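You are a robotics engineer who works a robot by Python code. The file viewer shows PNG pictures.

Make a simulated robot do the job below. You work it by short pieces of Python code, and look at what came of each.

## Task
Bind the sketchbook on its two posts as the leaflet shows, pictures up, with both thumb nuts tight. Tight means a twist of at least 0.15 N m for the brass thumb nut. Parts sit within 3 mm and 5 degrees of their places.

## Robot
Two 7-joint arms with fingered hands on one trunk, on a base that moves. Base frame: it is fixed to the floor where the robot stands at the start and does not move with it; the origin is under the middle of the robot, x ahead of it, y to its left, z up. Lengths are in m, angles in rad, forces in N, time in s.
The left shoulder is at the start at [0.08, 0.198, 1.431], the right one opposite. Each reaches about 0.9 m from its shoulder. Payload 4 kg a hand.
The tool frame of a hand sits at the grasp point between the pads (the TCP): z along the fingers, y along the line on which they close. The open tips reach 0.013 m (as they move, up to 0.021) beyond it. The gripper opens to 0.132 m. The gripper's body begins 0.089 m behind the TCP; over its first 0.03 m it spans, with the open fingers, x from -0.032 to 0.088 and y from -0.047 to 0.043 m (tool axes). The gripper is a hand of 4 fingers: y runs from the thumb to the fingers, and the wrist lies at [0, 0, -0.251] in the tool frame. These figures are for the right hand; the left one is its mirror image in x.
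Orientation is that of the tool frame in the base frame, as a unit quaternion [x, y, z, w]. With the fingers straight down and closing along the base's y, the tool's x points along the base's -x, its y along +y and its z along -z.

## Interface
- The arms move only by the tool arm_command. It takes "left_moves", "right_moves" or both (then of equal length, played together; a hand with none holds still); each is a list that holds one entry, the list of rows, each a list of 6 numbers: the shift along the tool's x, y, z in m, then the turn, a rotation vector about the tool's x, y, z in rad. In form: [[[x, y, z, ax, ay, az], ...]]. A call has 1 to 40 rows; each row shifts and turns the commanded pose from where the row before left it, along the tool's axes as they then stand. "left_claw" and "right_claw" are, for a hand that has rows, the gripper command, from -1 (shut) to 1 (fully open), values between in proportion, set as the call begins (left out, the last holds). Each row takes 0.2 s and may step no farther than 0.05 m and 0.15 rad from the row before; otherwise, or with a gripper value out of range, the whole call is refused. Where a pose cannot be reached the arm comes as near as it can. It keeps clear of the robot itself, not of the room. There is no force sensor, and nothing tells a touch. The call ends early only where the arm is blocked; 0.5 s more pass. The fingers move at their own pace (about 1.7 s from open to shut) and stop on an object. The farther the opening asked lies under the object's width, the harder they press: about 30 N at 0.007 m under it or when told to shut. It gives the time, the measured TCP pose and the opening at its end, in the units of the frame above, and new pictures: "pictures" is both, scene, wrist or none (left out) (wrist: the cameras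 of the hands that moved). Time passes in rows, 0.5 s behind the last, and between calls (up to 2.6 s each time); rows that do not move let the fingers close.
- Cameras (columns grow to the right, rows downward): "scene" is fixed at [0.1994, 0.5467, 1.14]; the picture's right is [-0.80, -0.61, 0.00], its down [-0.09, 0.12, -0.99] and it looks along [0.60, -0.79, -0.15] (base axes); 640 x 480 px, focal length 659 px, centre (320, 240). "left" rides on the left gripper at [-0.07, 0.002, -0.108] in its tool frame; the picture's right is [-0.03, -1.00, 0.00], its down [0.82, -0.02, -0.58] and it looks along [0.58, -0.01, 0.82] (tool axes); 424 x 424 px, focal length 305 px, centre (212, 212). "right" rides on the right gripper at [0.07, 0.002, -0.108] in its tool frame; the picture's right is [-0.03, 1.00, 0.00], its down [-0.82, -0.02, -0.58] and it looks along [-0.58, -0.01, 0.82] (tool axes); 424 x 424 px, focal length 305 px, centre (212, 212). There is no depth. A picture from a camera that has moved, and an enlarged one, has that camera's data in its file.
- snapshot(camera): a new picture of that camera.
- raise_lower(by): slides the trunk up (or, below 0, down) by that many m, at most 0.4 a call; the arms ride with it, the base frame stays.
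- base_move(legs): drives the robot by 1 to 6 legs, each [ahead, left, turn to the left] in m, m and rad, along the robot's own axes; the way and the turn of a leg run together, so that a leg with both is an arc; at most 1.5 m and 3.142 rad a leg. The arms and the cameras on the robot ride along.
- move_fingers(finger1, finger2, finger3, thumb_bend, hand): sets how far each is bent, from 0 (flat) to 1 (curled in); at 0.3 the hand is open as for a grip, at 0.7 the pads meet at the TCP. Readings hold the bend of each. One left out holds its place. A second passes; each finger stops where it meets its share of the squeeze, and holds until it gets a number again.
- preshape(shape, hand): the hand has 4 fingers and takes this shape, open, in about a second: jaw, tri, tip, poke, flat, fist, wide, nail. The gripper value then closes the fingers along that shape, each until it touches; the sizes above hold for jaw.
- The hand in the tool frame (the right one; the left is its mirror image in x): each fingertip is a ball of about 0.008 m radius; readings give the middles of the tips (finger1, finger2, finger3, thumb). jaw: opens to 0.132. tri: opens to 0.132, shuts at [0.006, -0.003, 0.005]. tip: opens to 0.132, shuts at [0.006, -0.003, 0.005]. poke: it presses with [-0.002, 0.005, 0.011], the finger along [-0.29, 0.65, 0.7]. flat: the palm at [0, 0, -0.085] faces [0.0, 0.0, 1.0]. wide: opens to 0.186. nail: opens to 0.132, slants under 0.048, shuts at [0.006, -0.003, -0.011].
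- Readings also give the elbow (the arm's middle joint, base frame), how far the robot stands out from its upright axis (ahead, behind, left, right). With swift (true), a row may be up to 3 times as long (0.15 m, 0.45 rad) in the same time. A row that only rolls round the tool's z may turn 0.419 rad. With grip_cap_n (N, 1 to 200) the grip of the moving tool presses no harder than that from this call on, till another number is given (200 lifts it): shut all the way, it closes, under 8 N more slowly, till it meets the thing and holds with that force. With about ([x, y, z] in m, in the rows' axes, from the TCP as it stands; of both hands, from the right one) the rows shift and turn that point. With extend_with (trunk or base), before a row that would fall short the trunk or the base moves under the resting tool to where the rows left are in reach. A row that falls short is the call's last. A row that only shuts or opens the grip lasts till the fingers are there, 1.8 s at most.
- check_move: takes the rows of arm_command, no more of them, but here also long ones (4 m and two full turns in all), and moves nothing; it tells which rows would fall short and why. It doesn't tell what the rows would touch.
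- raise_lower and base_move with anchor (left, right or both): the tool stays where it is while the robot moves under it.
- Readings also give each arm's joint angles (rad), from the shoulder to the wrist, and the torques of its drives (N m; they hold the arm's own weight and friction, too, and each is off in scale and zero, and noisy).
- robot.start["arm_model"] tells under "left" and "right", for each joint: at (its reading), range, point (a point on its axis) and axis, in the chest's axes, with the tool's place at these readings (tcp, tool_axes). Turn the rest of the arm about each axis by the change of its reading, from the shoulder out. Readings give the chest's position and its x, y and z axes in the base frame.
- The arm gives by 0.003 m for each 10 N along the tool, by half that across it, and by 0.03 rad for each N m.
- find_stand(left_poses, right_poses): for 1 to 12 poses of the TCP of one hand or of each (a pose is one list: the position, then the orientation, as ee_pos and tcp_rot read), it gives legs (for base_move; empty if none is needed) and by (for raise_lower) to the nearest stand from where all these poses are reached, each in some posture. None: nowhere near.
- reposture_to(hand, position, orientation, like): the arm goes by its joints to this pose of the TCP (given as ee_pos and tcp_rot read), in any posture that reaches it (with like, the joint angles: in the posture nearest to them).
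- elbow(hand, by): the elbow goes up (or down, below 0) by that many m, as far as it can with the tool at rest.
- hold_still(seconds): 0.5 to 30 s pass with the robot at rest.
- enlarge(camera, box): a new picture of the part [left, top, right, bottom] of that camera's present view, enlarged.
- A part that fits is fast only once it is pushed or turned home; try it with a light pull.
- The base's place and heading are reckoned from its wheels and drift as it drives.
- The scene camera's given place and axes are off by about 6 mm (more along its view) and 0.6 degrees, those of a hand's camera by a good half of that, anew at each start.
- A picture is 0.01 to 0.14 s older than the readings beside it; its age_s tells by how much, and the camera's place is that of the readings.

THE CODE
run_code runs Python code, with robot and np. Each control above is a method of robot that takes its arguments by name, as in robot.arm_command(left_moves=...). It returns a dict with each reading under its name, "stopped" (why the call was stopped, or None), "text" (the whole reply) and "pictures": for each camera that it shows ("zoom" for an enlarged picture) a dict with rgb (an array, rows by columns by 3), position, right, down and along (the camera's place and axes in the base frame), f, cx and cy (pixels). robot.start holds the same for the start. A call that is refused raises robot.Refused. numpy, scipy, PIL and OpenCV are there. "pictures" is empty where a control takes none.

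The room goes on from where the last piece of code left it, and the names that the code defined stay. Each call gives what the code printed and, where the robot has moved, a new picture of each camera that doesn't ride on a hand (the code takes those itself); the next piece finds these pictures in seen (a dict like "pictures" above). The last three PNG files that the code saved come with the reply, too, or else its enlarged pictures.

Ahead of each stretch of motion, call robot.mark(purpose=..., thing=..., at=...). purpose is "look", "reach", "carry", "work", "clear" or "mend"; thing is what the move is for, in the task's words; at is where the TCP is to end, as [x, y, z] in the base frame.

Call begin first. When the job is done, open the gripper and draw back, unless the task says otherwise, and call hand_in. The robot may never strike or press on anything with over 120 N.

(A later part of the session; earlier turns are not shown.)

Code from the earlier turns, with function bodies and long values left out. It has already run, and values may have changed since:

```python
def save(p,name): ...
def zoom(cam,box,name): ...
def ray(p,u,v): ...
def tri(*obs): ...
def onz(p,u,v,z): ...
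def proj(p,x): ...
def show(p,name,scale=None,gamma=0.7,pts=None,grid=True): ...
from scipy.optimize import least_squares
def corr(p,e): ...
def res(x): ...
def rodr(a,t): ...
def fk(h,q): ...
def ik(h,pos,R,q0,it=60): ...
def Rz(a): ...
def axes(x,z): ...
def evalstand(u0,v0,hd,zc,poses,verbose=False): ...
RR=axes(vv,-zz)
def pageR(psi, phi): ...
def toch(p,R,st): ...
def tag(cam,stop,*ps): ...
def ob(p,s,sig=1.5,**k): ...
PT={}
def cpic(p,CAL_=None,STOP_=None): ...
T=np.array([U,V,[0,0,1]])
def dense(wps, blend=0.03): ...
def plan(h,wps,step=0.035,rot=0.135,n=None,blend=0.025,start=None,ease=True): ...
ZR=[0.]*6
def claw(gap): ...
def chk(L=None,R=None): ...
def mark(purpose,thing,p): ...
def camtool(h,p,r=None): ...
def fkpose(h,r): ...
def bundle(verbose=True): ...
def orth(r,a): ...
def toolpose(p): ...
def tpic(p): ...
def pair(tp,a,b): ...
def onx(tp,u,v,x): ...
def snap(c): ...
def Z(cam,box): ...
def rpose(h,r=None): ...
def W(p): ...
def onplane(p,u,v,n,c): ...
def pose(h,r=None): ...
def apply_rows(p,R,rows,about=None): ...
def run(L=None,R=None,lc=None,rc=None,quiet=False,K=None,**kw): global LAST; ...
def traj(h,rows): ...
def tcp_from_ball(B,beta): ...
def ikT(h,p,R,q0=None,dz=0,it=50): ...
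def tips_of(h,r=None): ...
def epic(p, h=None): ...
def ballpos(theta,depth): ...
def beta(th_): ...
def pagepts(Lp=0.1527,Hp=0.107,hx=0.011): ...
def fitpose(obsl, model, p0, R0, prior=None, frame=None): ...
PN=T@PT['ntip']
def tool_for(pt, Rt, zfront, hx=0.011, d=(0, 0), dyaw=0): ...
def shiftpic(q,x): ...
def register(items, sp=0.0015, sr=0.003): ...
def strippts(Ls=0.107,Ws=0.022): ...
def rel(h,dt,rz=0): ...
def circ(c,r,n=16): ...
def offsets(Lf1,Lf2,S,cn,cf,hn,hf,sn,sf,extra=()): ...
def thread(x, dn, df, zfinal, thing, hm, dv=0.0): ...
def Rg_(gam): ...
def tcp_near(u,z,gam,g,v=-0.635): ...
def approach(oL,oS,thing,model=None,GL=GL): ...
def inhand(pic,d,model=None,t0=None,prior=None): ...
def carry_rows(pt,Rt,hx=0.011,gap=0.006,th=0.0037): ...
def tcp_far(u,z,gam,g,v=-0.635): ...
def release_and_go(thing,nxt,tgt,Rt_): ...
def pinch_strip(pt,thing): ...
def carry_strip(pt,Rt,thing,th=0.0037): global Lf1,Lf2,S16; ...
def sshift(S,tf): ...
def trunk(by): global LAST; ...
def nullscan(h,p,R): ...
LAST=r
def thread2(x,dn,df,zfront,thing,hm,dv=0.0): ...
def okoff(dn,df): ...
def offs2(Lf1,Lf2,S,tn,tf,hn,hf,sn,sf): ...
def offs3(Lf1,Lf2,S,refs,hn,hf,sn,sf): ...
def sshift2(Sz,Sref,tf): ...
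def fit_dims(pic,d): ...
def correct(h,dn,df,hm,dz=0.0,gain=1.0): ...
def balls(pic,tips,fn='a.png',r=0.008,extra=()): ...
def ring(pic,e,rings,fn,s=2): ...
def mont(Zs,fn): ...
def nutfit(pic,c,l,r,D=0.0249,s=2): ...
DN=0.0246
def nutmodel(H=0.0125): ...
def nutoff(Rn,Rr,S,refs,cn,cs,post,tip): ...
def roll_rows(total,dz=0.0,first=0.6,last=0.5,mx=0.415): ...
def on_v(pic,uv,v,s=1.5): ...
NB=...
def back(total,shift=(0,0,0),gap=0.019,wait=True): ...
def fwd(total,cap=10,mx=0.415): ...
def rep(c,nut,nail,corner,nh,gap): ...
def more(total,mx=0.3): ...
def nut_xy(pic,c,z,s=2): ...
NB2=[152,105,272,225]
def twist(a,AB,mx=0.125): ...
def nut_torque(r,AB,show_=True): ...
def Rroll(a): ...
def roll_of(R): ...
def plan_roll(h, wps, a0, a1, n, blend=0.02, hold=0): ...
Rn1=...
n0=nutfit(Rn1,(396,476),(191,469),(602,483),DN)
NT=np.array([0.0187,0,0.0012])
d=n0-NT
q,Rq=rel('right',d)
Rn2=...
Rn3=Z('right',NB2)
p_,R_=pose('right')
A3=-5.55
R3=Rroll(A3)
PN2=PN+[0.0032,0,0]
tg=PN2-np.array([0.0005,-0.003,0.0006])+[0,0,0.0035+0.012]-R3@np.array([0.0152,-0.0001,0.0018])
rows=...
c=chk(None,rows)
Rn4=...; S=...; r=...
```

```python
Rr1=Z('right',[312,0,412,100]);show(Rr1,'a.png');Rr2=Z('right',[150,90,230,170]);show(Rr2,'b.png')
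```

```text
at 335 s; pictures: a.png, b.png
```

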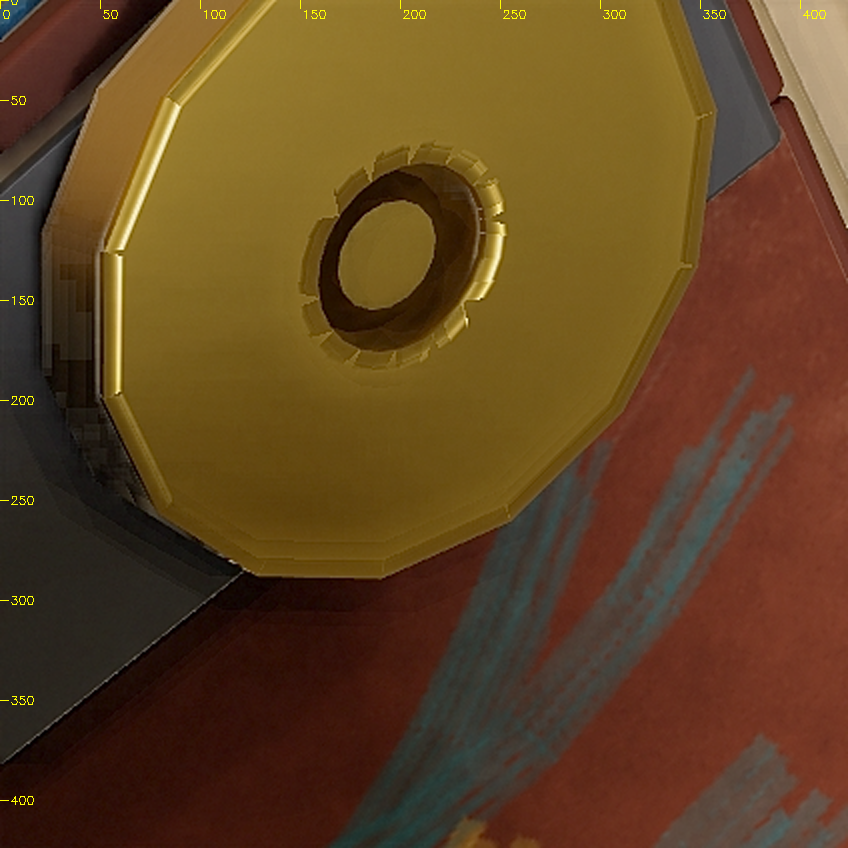

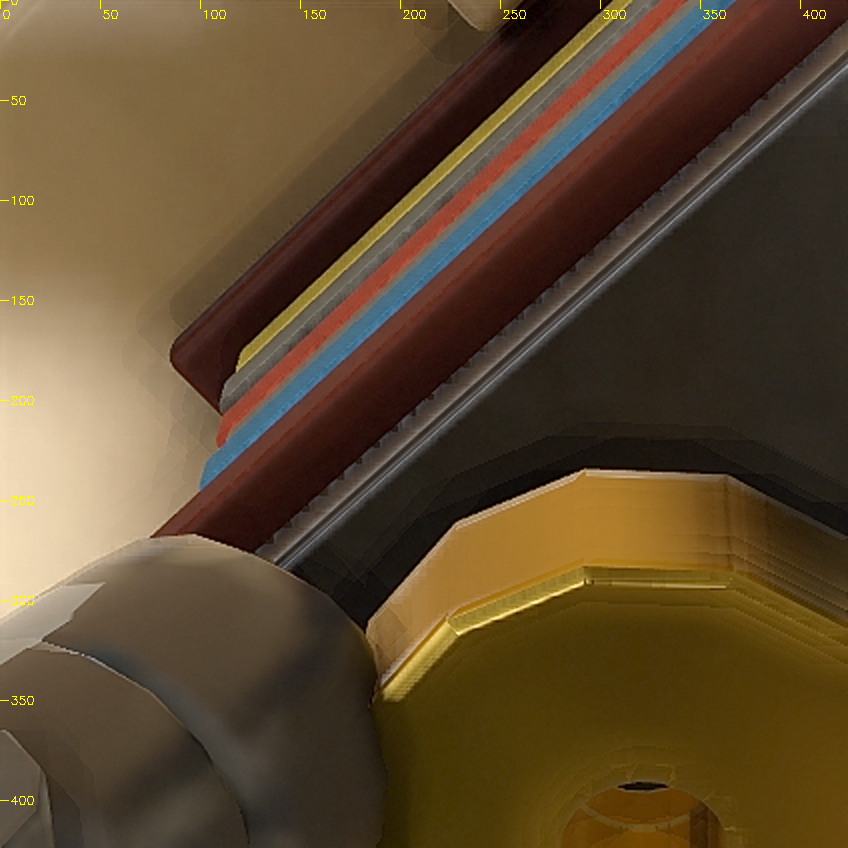

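```python
def register2(items,sp=(0.006,0.006,0.0012),sr=(0.004,0.004,0.03)):
    sp=np.array(sp);sr=np.array(sr)
    f=lambda x:np.r_[np.concatenate([proj(shiftpic(p,x),X)-np.array(uv)/s for p,s,X,uv in items])/1.5,x[:3]/sp,x[3:]/sr]
    s=least_squares(f,np.zeros(6),x_scale=0.001);print('  reg shift mm',(T@s.x[:3]*1e3).round(1),'mrad',(T@s.x[3:]*1e3).round(1),'res',(s.fun[:-6]*1.5).round(1));return s.x
def sshiftN(S,tip,post):
    q=dict(S);d=np.array(tip)/1.5-proj(cpic(S),T.T@post);q['cx']=S['cx']+d[0];q['cy']=S['cy']+d[1];return cpic(q)
def nut2(Rn4,Rr1,Rr2,S,ft,cn,d,sc,tip=(468,396.5)):
    xr=register2([(epic(Rr1),2,PT['ftip'],ft),(epic(Rr2),2,PT['cNL'],cn)])
    en=shiftpic(epic(Rn4),xr);Sn=sshiftN(S,tip,PN);p_,R_=pose('right')
    pn,Rnn=fitpose([(en,2,d),(Sn,1.5,dict(c=sc))],nutmodel(),PN+[0,0,0.014],R_@RR.T)
    print('top-tip',(pn-PN)*1e3,'tilt',Rnn[:,2],'bottom-tip',(pn+Rnn@[0,0,-0.012]-PN)*1e3,'in hand',R_.T@(pn-p_-T@xr[:3]))
    return pn+Rnn@[0,0,-0.012]-PN,en,Sn
db,en,Sn=nut2(Rn4,Rr1,Rr2,S,(387,255),(168,360),dict(c=(415,466),A=(375,272),B=(472,275),Ab=(376,207),Bb=(469,211),C=(361,637),D=(453,641)),(475,267))
ring(S,Sn,[(PN,0.0019),(PN-[0,0,0.011],0.003)],'c.png',1.5)
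```

```text
reg shift mm [-3.4 -2.3 -0.2] mrad [-0.4  0.3 30.2] res [-0.1 -0.   0.1  0.1]
  fit res [-0.2  0.7 -0.6 -0.8  0.5 -0.5 -0.3  1.9  0.2  1.7  0.8 -1.1 -0.9 -1.7 -1.  -0.4]
top-tip [ 0.0899 -1.9297 12.9299] tilt [-0.0144 -0.0164  0.9998] bottom-tip [ 0.2623 -1.7324  0.9327] in hand [0.0144 0.0019 0.0031]
at 335 s; pictures: c.png
```

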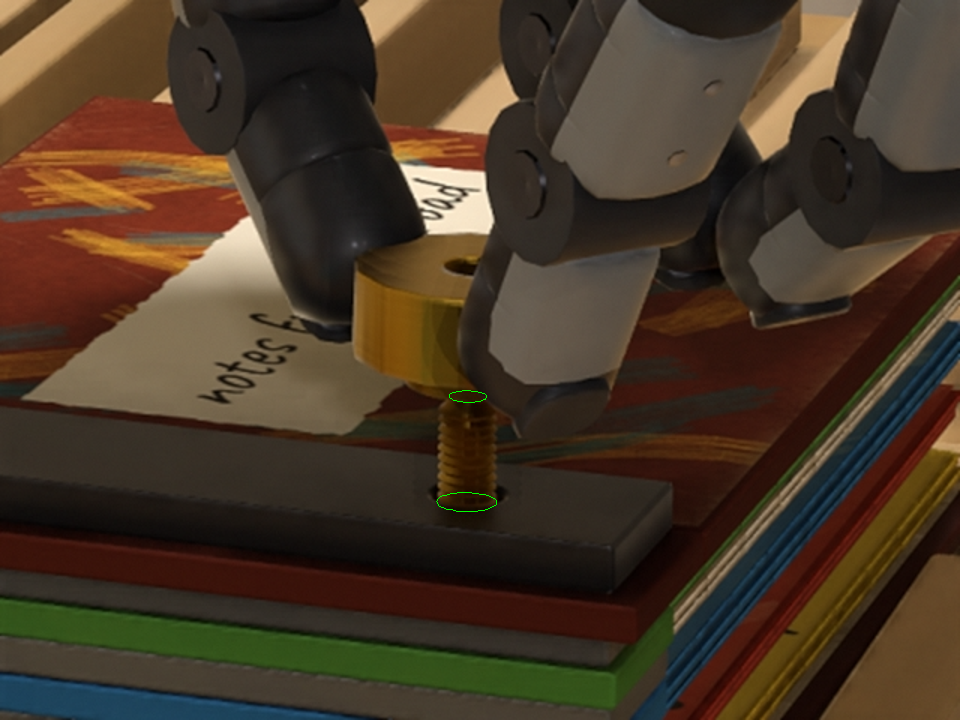

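```python
p_,R_=pose('right');q=p_+[-0.0001,0.0014,0.0002]
rows=plan('right',[(q,R_)],ease=False);rows+=[[0,0,0.0008,0,0,0]]+[[0,0,0.0015,0,0,0]]*3
r=run(None,rows);print(r['right_fingertips'],r['right_joint torques'])
Rn4=Z('right',NB2);show(Rn4,'a.png');Rn5=snap('right');show(Rn5,'b.png');S=Z('scene',[315,305,395,365]);show(S,'c.png')
```

```text
t 335.9 stopped None chest z 1.3803
  right est [ 0.5498 -0.2973  0.9032] read-cmd mm [-0.9 -0.2 -0.7] mrad [-2. -2.  0.] fk-cmd [-3.1  1.4 -1.2] gap 0.0173 q [-0.79 -0.6   1.14  1.27  2.31  2.27 -2.64]
[[0.0181, 0.0179, 0.0048], [-0.0185, 0.0114, 0.0028], [-0.0182, -0.0106, 0.0039], [0.0194, -0.0171, 0.0064]] [0.09, 5.67, 10.01, 6.33, 0.1, 0.1, 0.06]
at 336 s; pictures: scene, a.png, b.png, c.png
```

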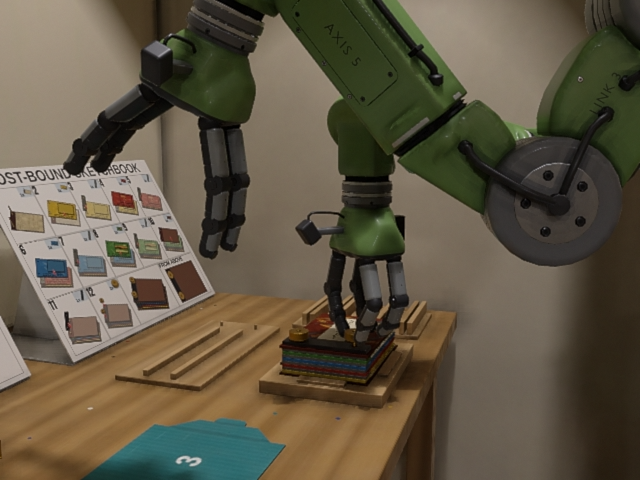

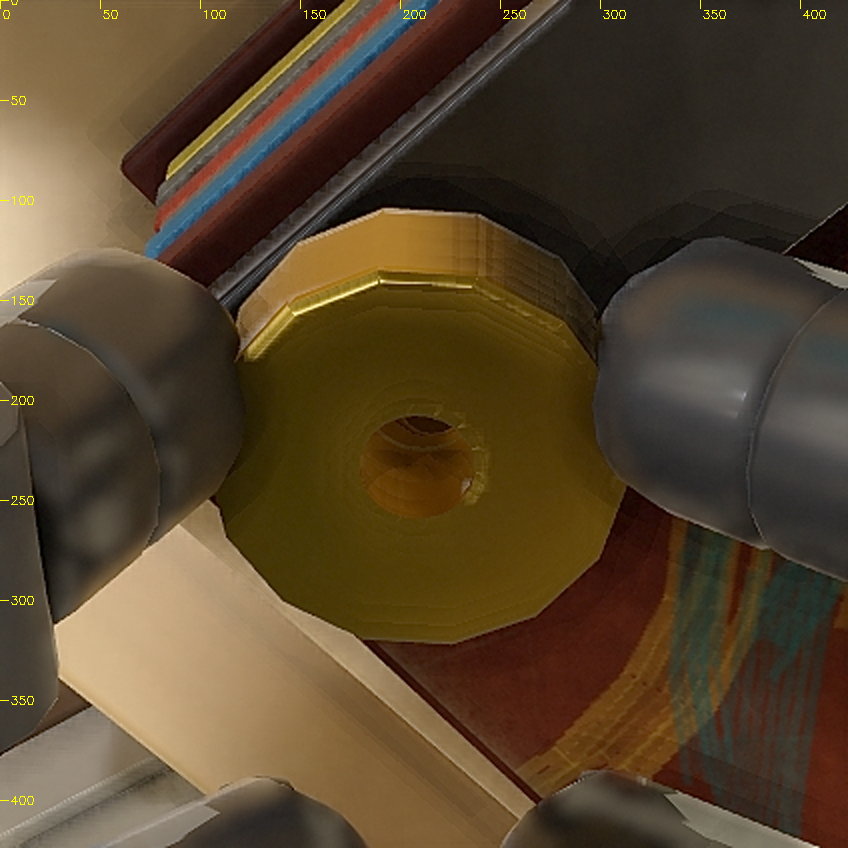

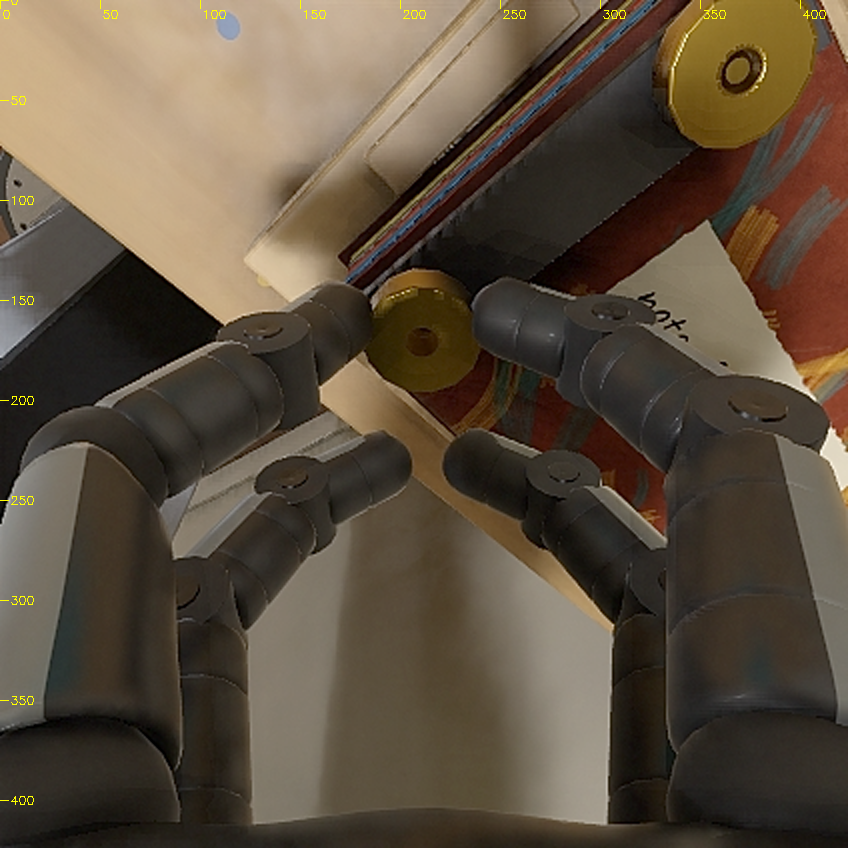

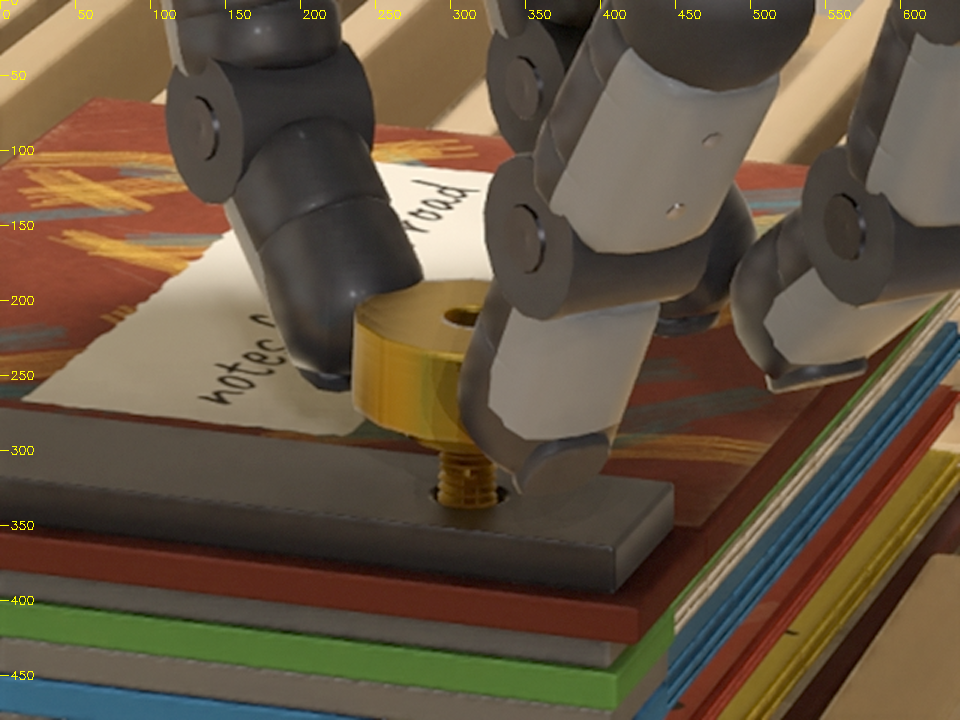

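```python
print(pose('right'), roll_of(pose('right')[1]))
print({k:LAST[k] for k in LAST if k.startswith('right')})
a=Z('scene',[315,305,395,365]);show(a,'a.png')
b=snap('right');show(b,'b.png')
c=Z('right',NB2);show(c,'c.png')
```

```text
(array([ 0.5498, -0.2973,  0.9032]), array([[ 0.6691,  0.7431,  0.0017],
       [ 0.7431, -0.6691, -0.0017],
       [-0.0001,  0.0025, -1.    ]])) 0.7330503580186651
{'right_ee_pos': [0.6156, -0.1053, 0.9027], 'right_tcp_rot': [0.835, 0.55, 0.001, 0.002], 'right_finger_gap': 0.0173, 'right_shape': 'jaw', 'right_bend': [0.64, 0.68, 0.69, 0.65], 'right_fingertips': [[0.0181, 0.0179, 0.0048], [-0.0185, 0.0114, 0.0028], [-0.0182, -0.0106, 0.0039], [0.0194, -0.0171, 0.0064]], 'right_joint angles': [-0.792, -0.599, 1.141, 1.267, 2.313, 2.274, -2.644], 'right_joint torques': [0.09, 5.67, 10.01, 6.33, 0.1, 0.1, 0.06], 'right_elbow': [0.4295, -0.349, 1.117], "right joints allow a turn about the tool's z of": [6.109, -0.524]}
at 336 s; pictures: a.png, b.png, c.png
```

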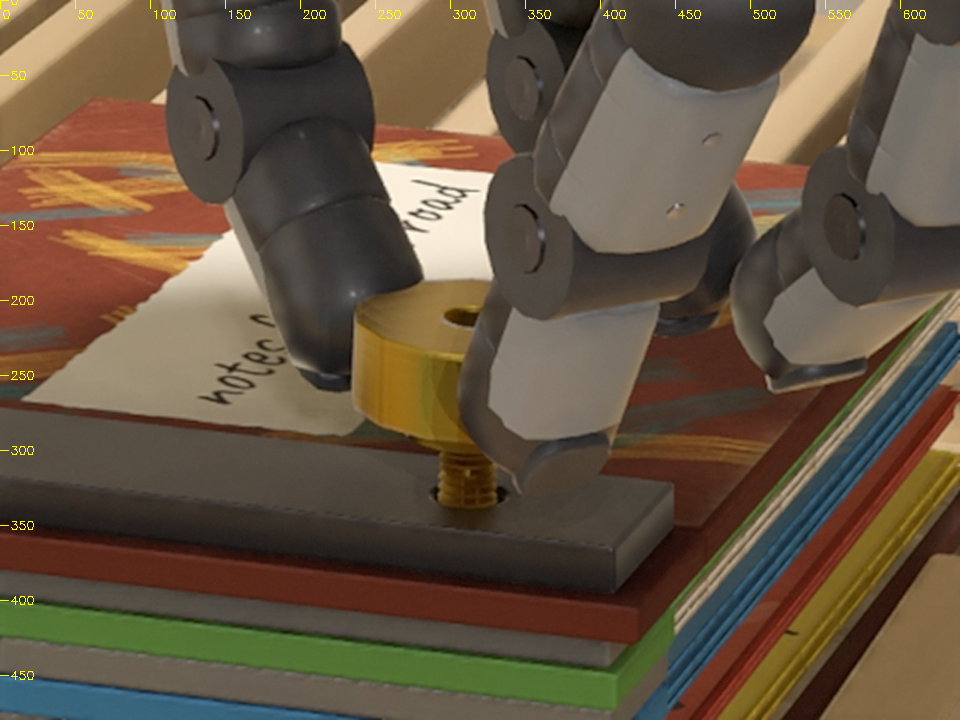

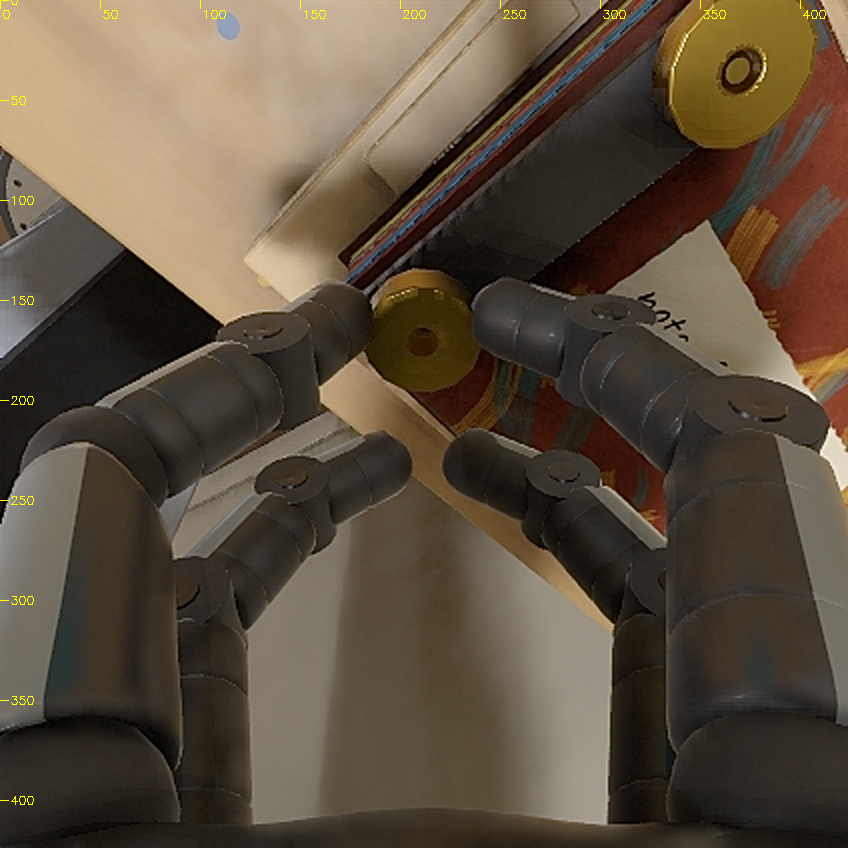

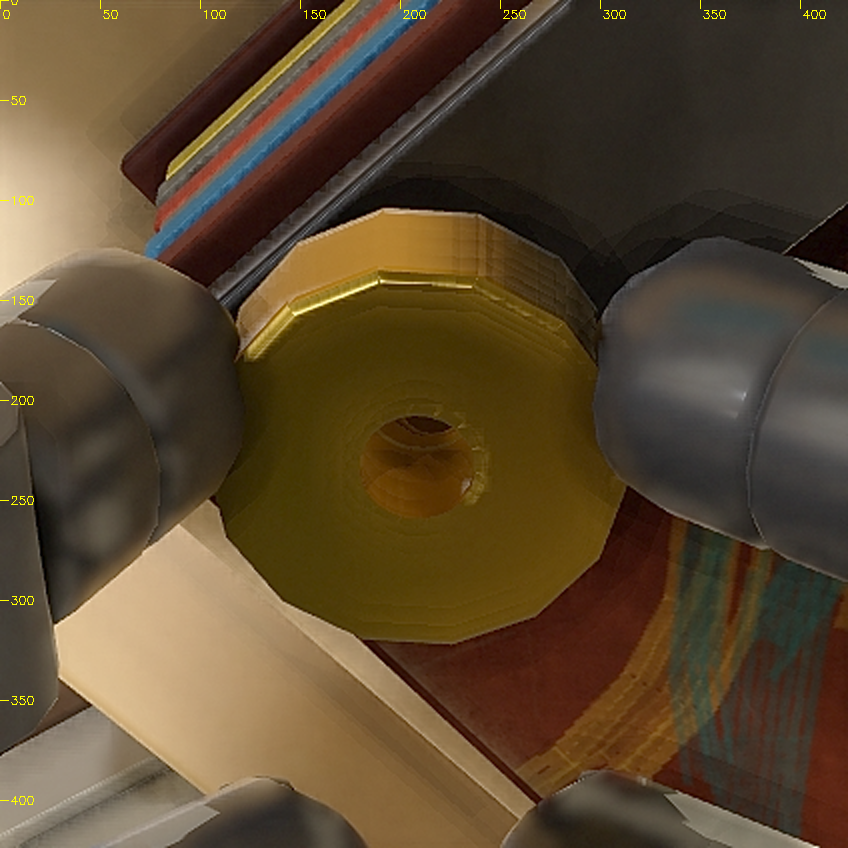

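```python
mark('work','second thumb nut',pose('right')[0])
r=run(None,roll_rows(1.6,0.0015,mx=0.148),about=[0.0148,0.0003,0])
print(r['right_fingertips'],r['right_joint torques'])
a=Z('scene',[315,305,395,365]);show(a,'a.png')
c=Z('right',NB2);show(c,'c.png')
```

```text
t 338.8 stopped None chest z 1.381
  right est [ 0.5495 -0.276   0.9014] read-cmd mm [ 0.3  0.3 -0.9] mrad [-3.  2. -6.] fk-cmd [-2.4 -0.2 -0.4] gap 0.0163 q [-0.84 -0.41  0.87  1.43  2.22  2.42 -1.09]
[[0.0181, 0.0179, 0.0048], [-0.018, 0.0067, 0.002], [-0.0182, -0.0058, 0.0009], [0.0187, -0.0144, 0.0047]] [-0.47, 7.35, 9.82, 6.69, 0.57, 0.35, 0.03]
at 339 s; pictures: scene, a.png, c.png
```

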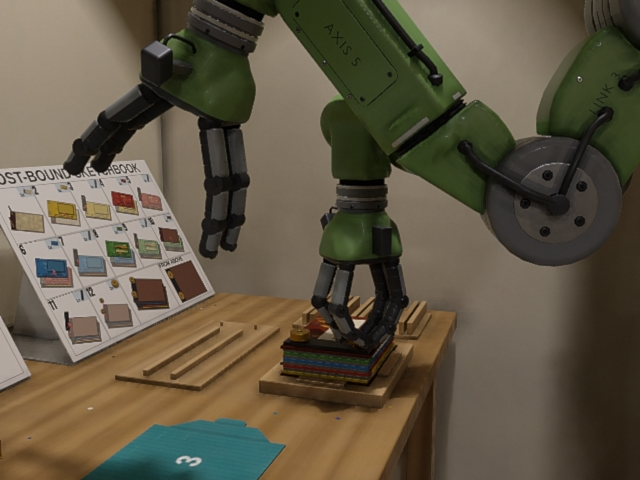

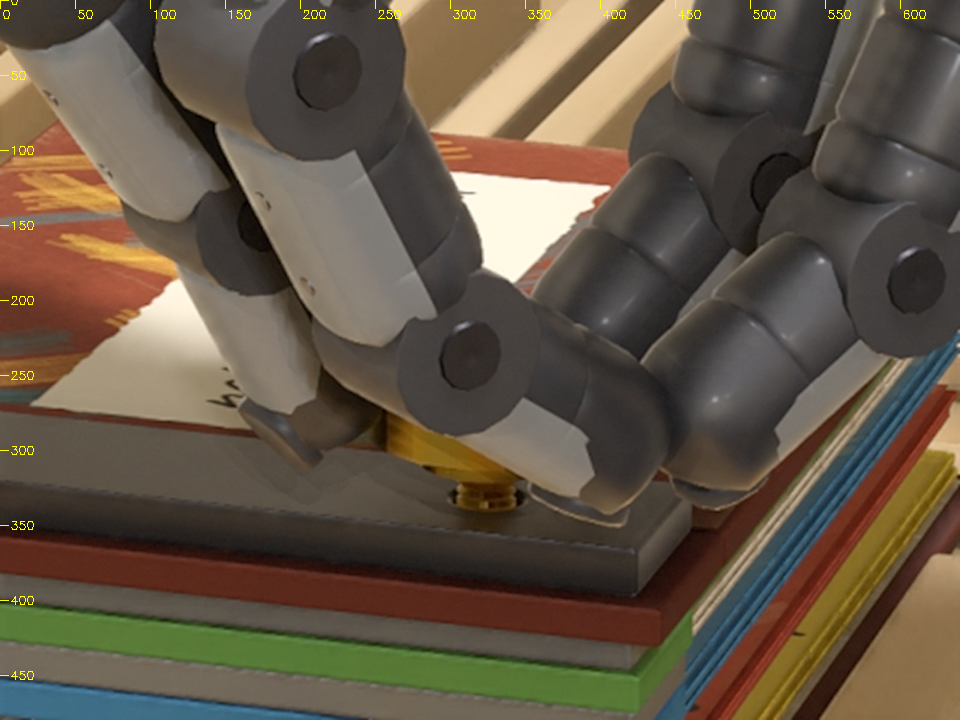

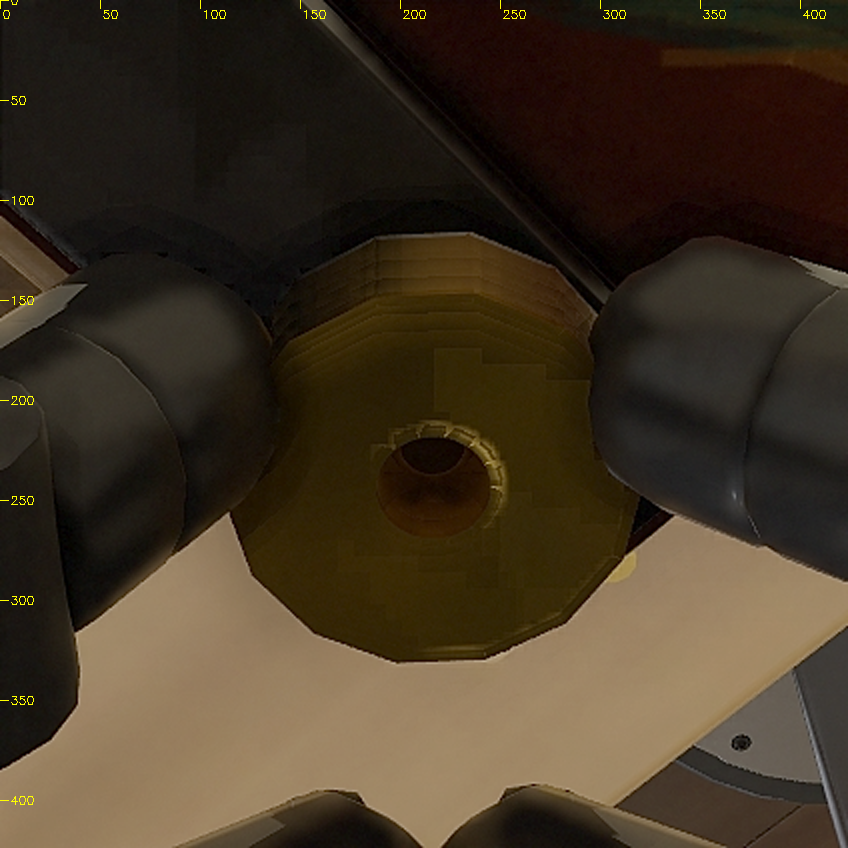

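```python
a=Z('scene',[338,328,378,358]);show(a,'a.png')
b=Z('scene',[270,305,390,395]);show(b,'b.png')
d=snap('right');show(d,'c.png',gamma=0.5)
nutfit(c,(435,487),(228,500),(640,490),D=0.0246)
```

```text
nut top in tool [0.0122 0.0013 0.0049] mid of rim [0.0117 0.0012 0.0049]
at 339 s; pictures: a.png, b.png, c.png
```

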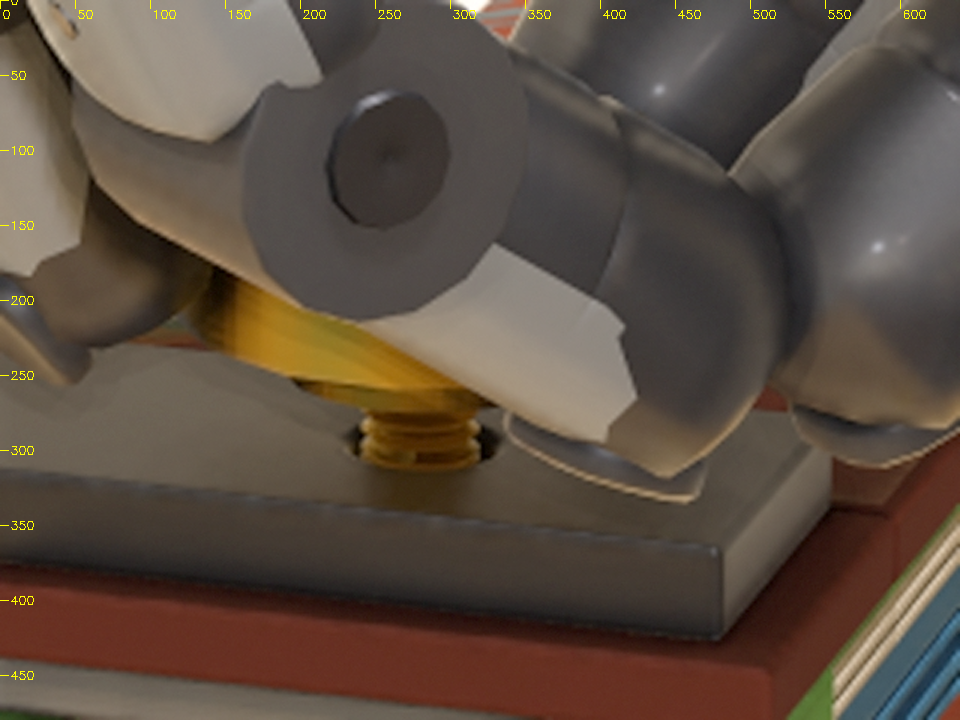

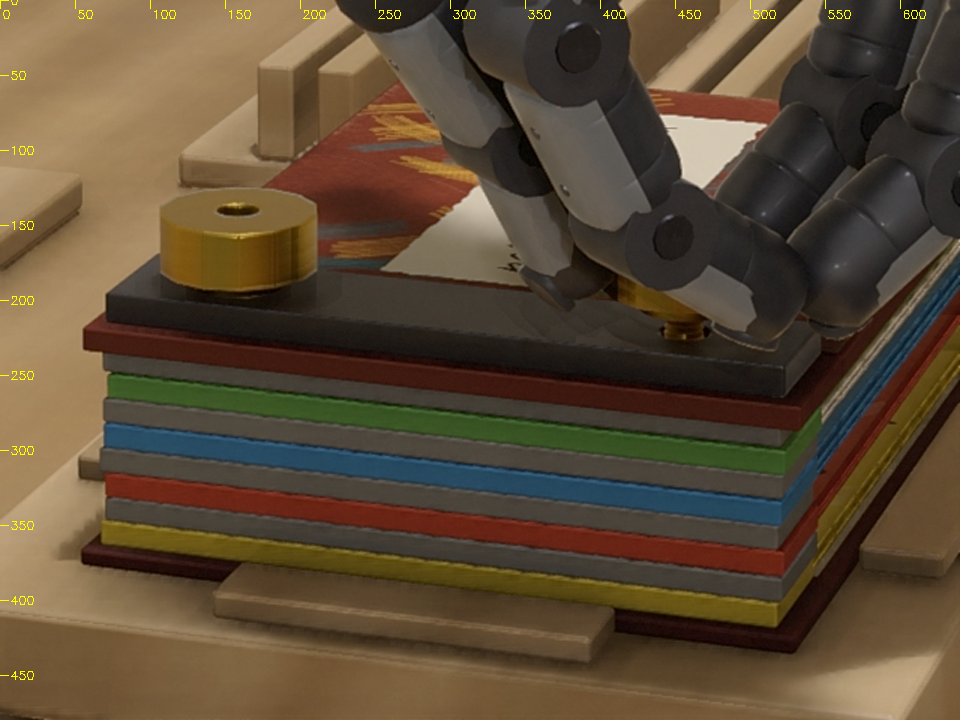

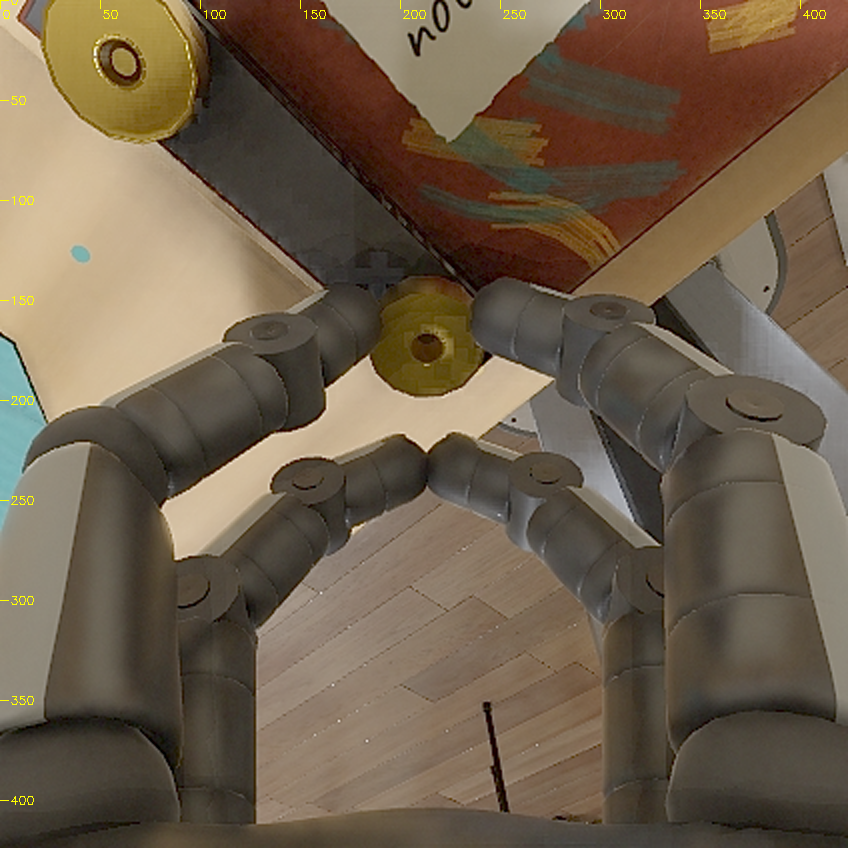

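```python
p,R=pose('right')
tgt=p+R@np.array([0.0120,0.0013,0]);tgt[2]=0.8985
print(tgt)
mark('work','second thumb nut',tgt)
d=R.T@(tgt-p)
rows=[ZR,ZR]+[list(map(float,d*w))+[0,0,0] for w in (0.3,0.45,0.25)]
r=run(None,rows,rc=claw(0.036))
print(r['right_fingertips'],r['right_joint torques'])
a=Z('scene',[315,305,395,365]);show(a,'a.png')
c=Z('right',NB);show(c,'c.png',gamma=0.55)
```

```text
[ 0.5573 -0.2852  0.8985]
t 341.1 stopped None chest z 1.3805
  right est [ 0.5567 -0.2852  0.8982] read-cmd mm [-2.6  0.1 -1.2] mrad [-3.  4.  1.] fk-cmd [-1.7  1.8 -0.6] gap 0.0365 q [-0.81 -0.41  0.86  1.42  2.23  2.4  -1.11]
[[0.018, 0.0258, 0.0053], [-0.0176, 0.0264, 0.0054], [-0.0186, -0.0263, 0.0056], [0.019, -0.0259, 0.0053]] [-0.04, 5.92, 9.93, 6.55, -0.24, 0.1, 0.01]
at 341 s; pictures: scene, a.png, c.png
```

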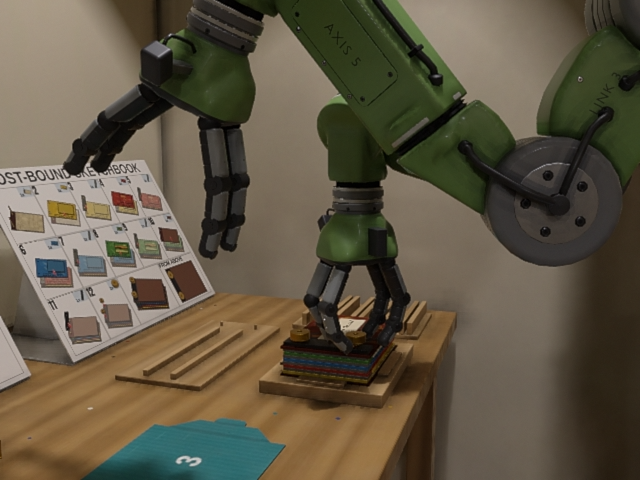

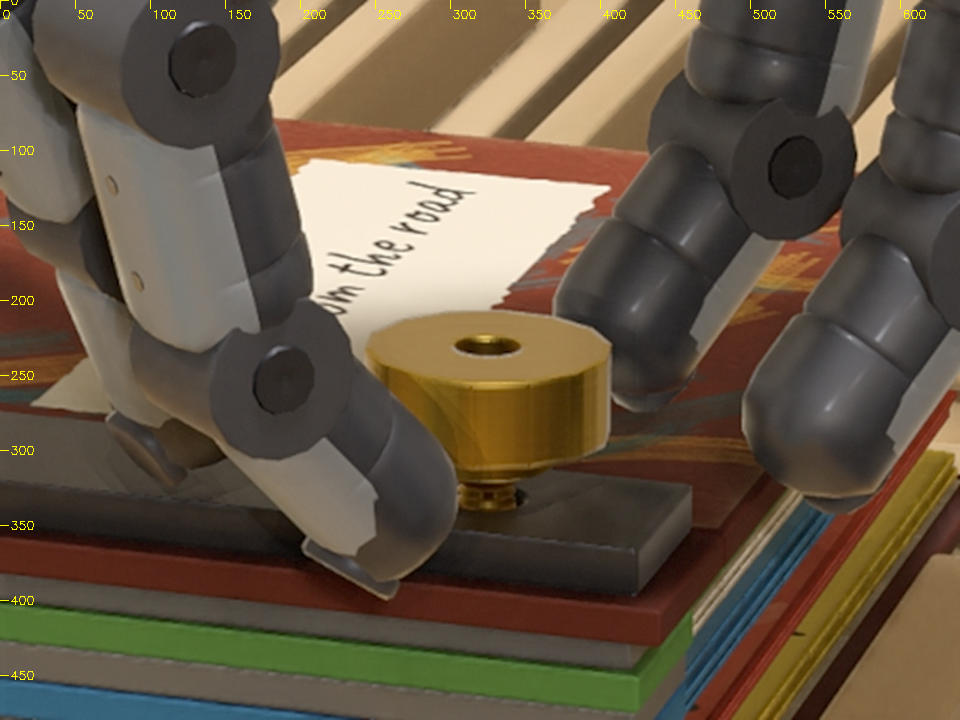

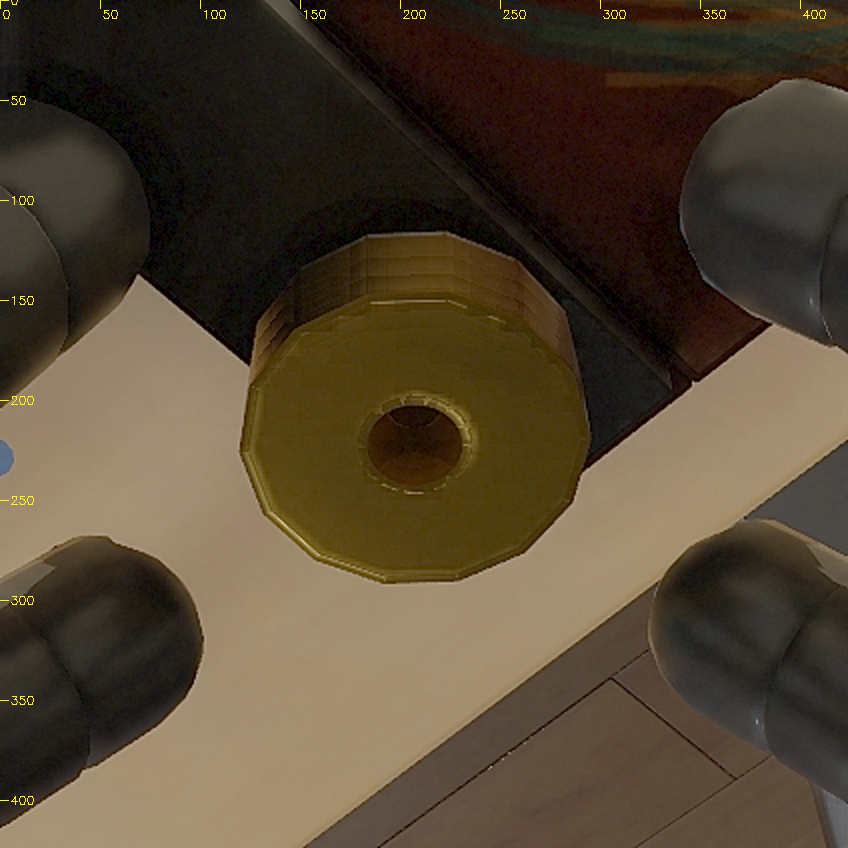

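```python
n=nutfit(c,(415,445),(241,450),(590,437),D=0.0246)
print(LAST["right joints allow a turn about the tool's z of"])
rows=[[float(n[0])*0.8,float(n[1])*0.8,0,0,0,0],ZR]+roll_rows(4.2,0,first=0.6,last=0.6)
r=run(None,rows,rc=-1,grip_cap_n=22)
print(r['right_fingertips'],r['right_joint torques'])
a=Z('scene',[315,305,395,365]);show(a,'a.png')
c=Z('right',NB);show(c,'c.png',gamma=0.55)
```

```text
nut top in tool [ 0.0029 -0.0003  0.0004] mid of rim [ 0.003  -0.0002  0.0004]
[4.363, -2.094]
t 344.4 stopped None chest z 1.3805
  right est [ 0.5586 -0.287   0.8984] read-cmd mm [ 0.8 -1.4  0.8] mrad [-4.  1. -1.] fk-cmd [-0.   1.   0.2] gap 0.0 q [-0.8  -0.04  0.17  1.88  1.98  2.71  2.83]
[[0.0182, 0.0015, 0.0039], [-0.0185, 0.0034, 0.005], [-0.018, -0.0038, 0.0038], [0.0191, -0.0042, 0.0035]] [0.41, 8.06, 7.97, 6.19, -0.08, 0.19, 0.0]
at 344 s; pictures: scene, a.png, c.png
```

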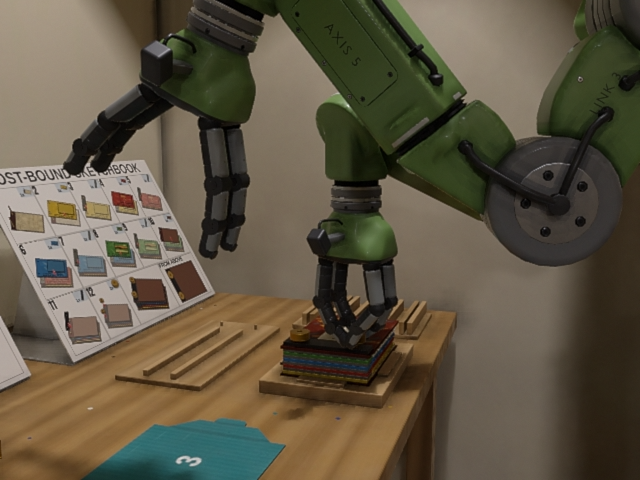

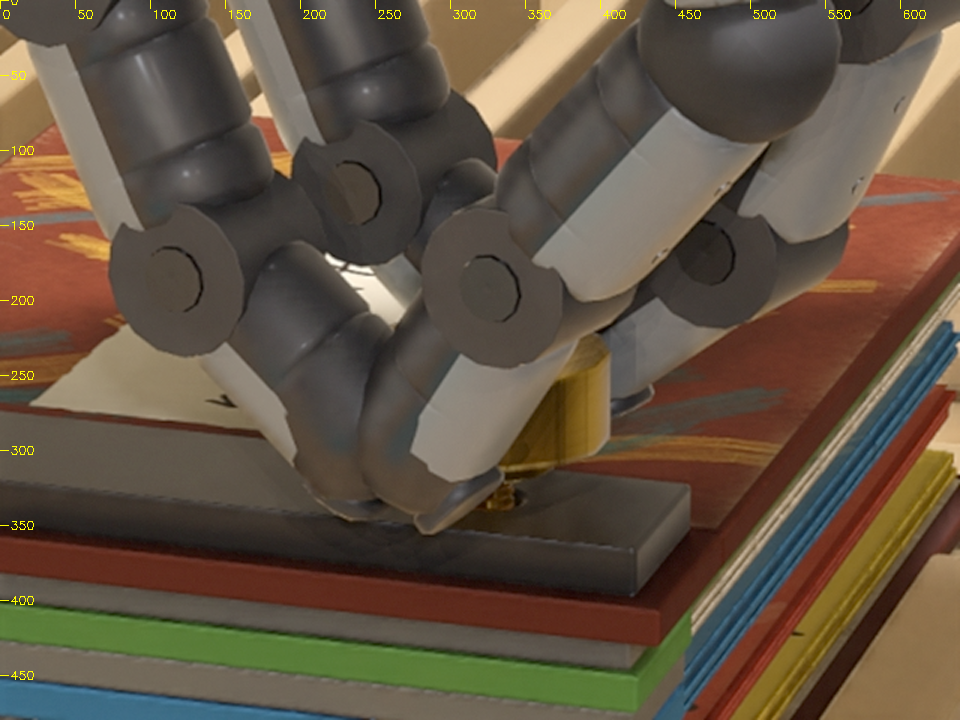

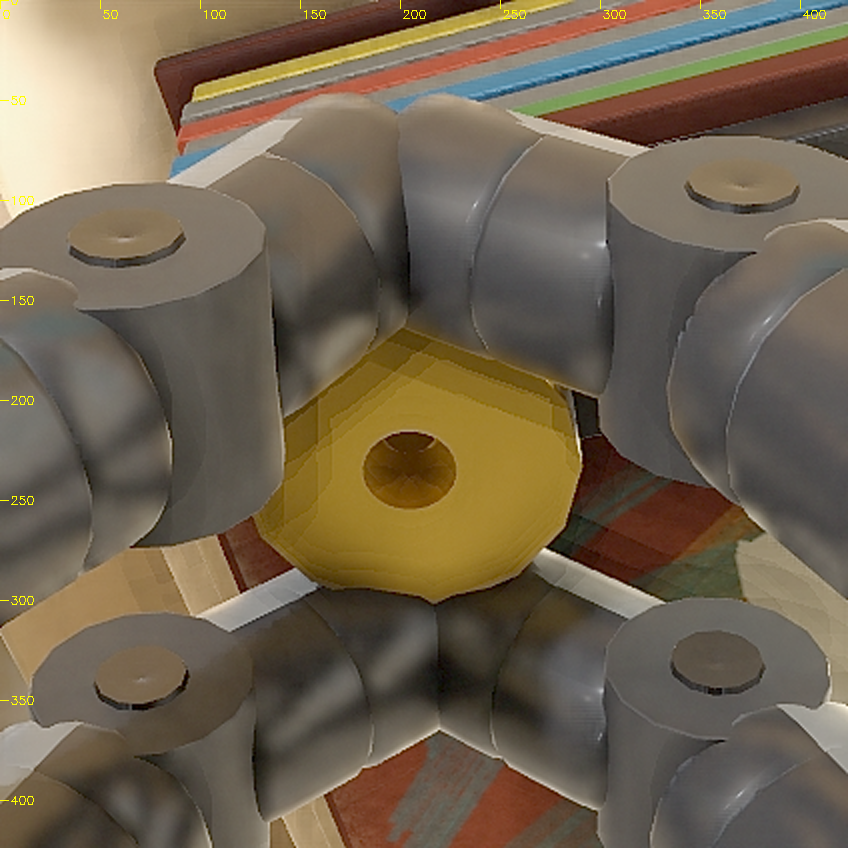

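```python
r=back(5.8)
print(r['right_fingertips'],r['right_joint torques'])
a=Z('scene',[315,305,395,365]);show(a,'a.png')
b=Z('scene',[335,325,375,355]);show(b,'b.png')
c=Z('right',NB);show(c,'c.png',gamma=0.55)
```

```text
t 348.6 stopped None chest z 1.3805
  right est [ 0.5589 -0.2867  0.8987] read-cmd mm [0.9 0.9 1.2] mrad [-2. -2.  4.] fk-cmd [-0.3  2.4  0.9] gap 0.0188 q [-0.81 -0.52  1.09  1.24  2.31  2.28 -2.64]
[[0.0176, 0.0182, 0.0051], [-0.0178, 0.018, 0.0048], [-0.0182, -0.0182, 0.005], [0.0193, -0.0167, 0.0052]] [0.57, 6.56, 10.03, 6.48, -0.04, 0.02, 0.04]
at 349 s; pictures: scene, a.png, b.png, c.png
```

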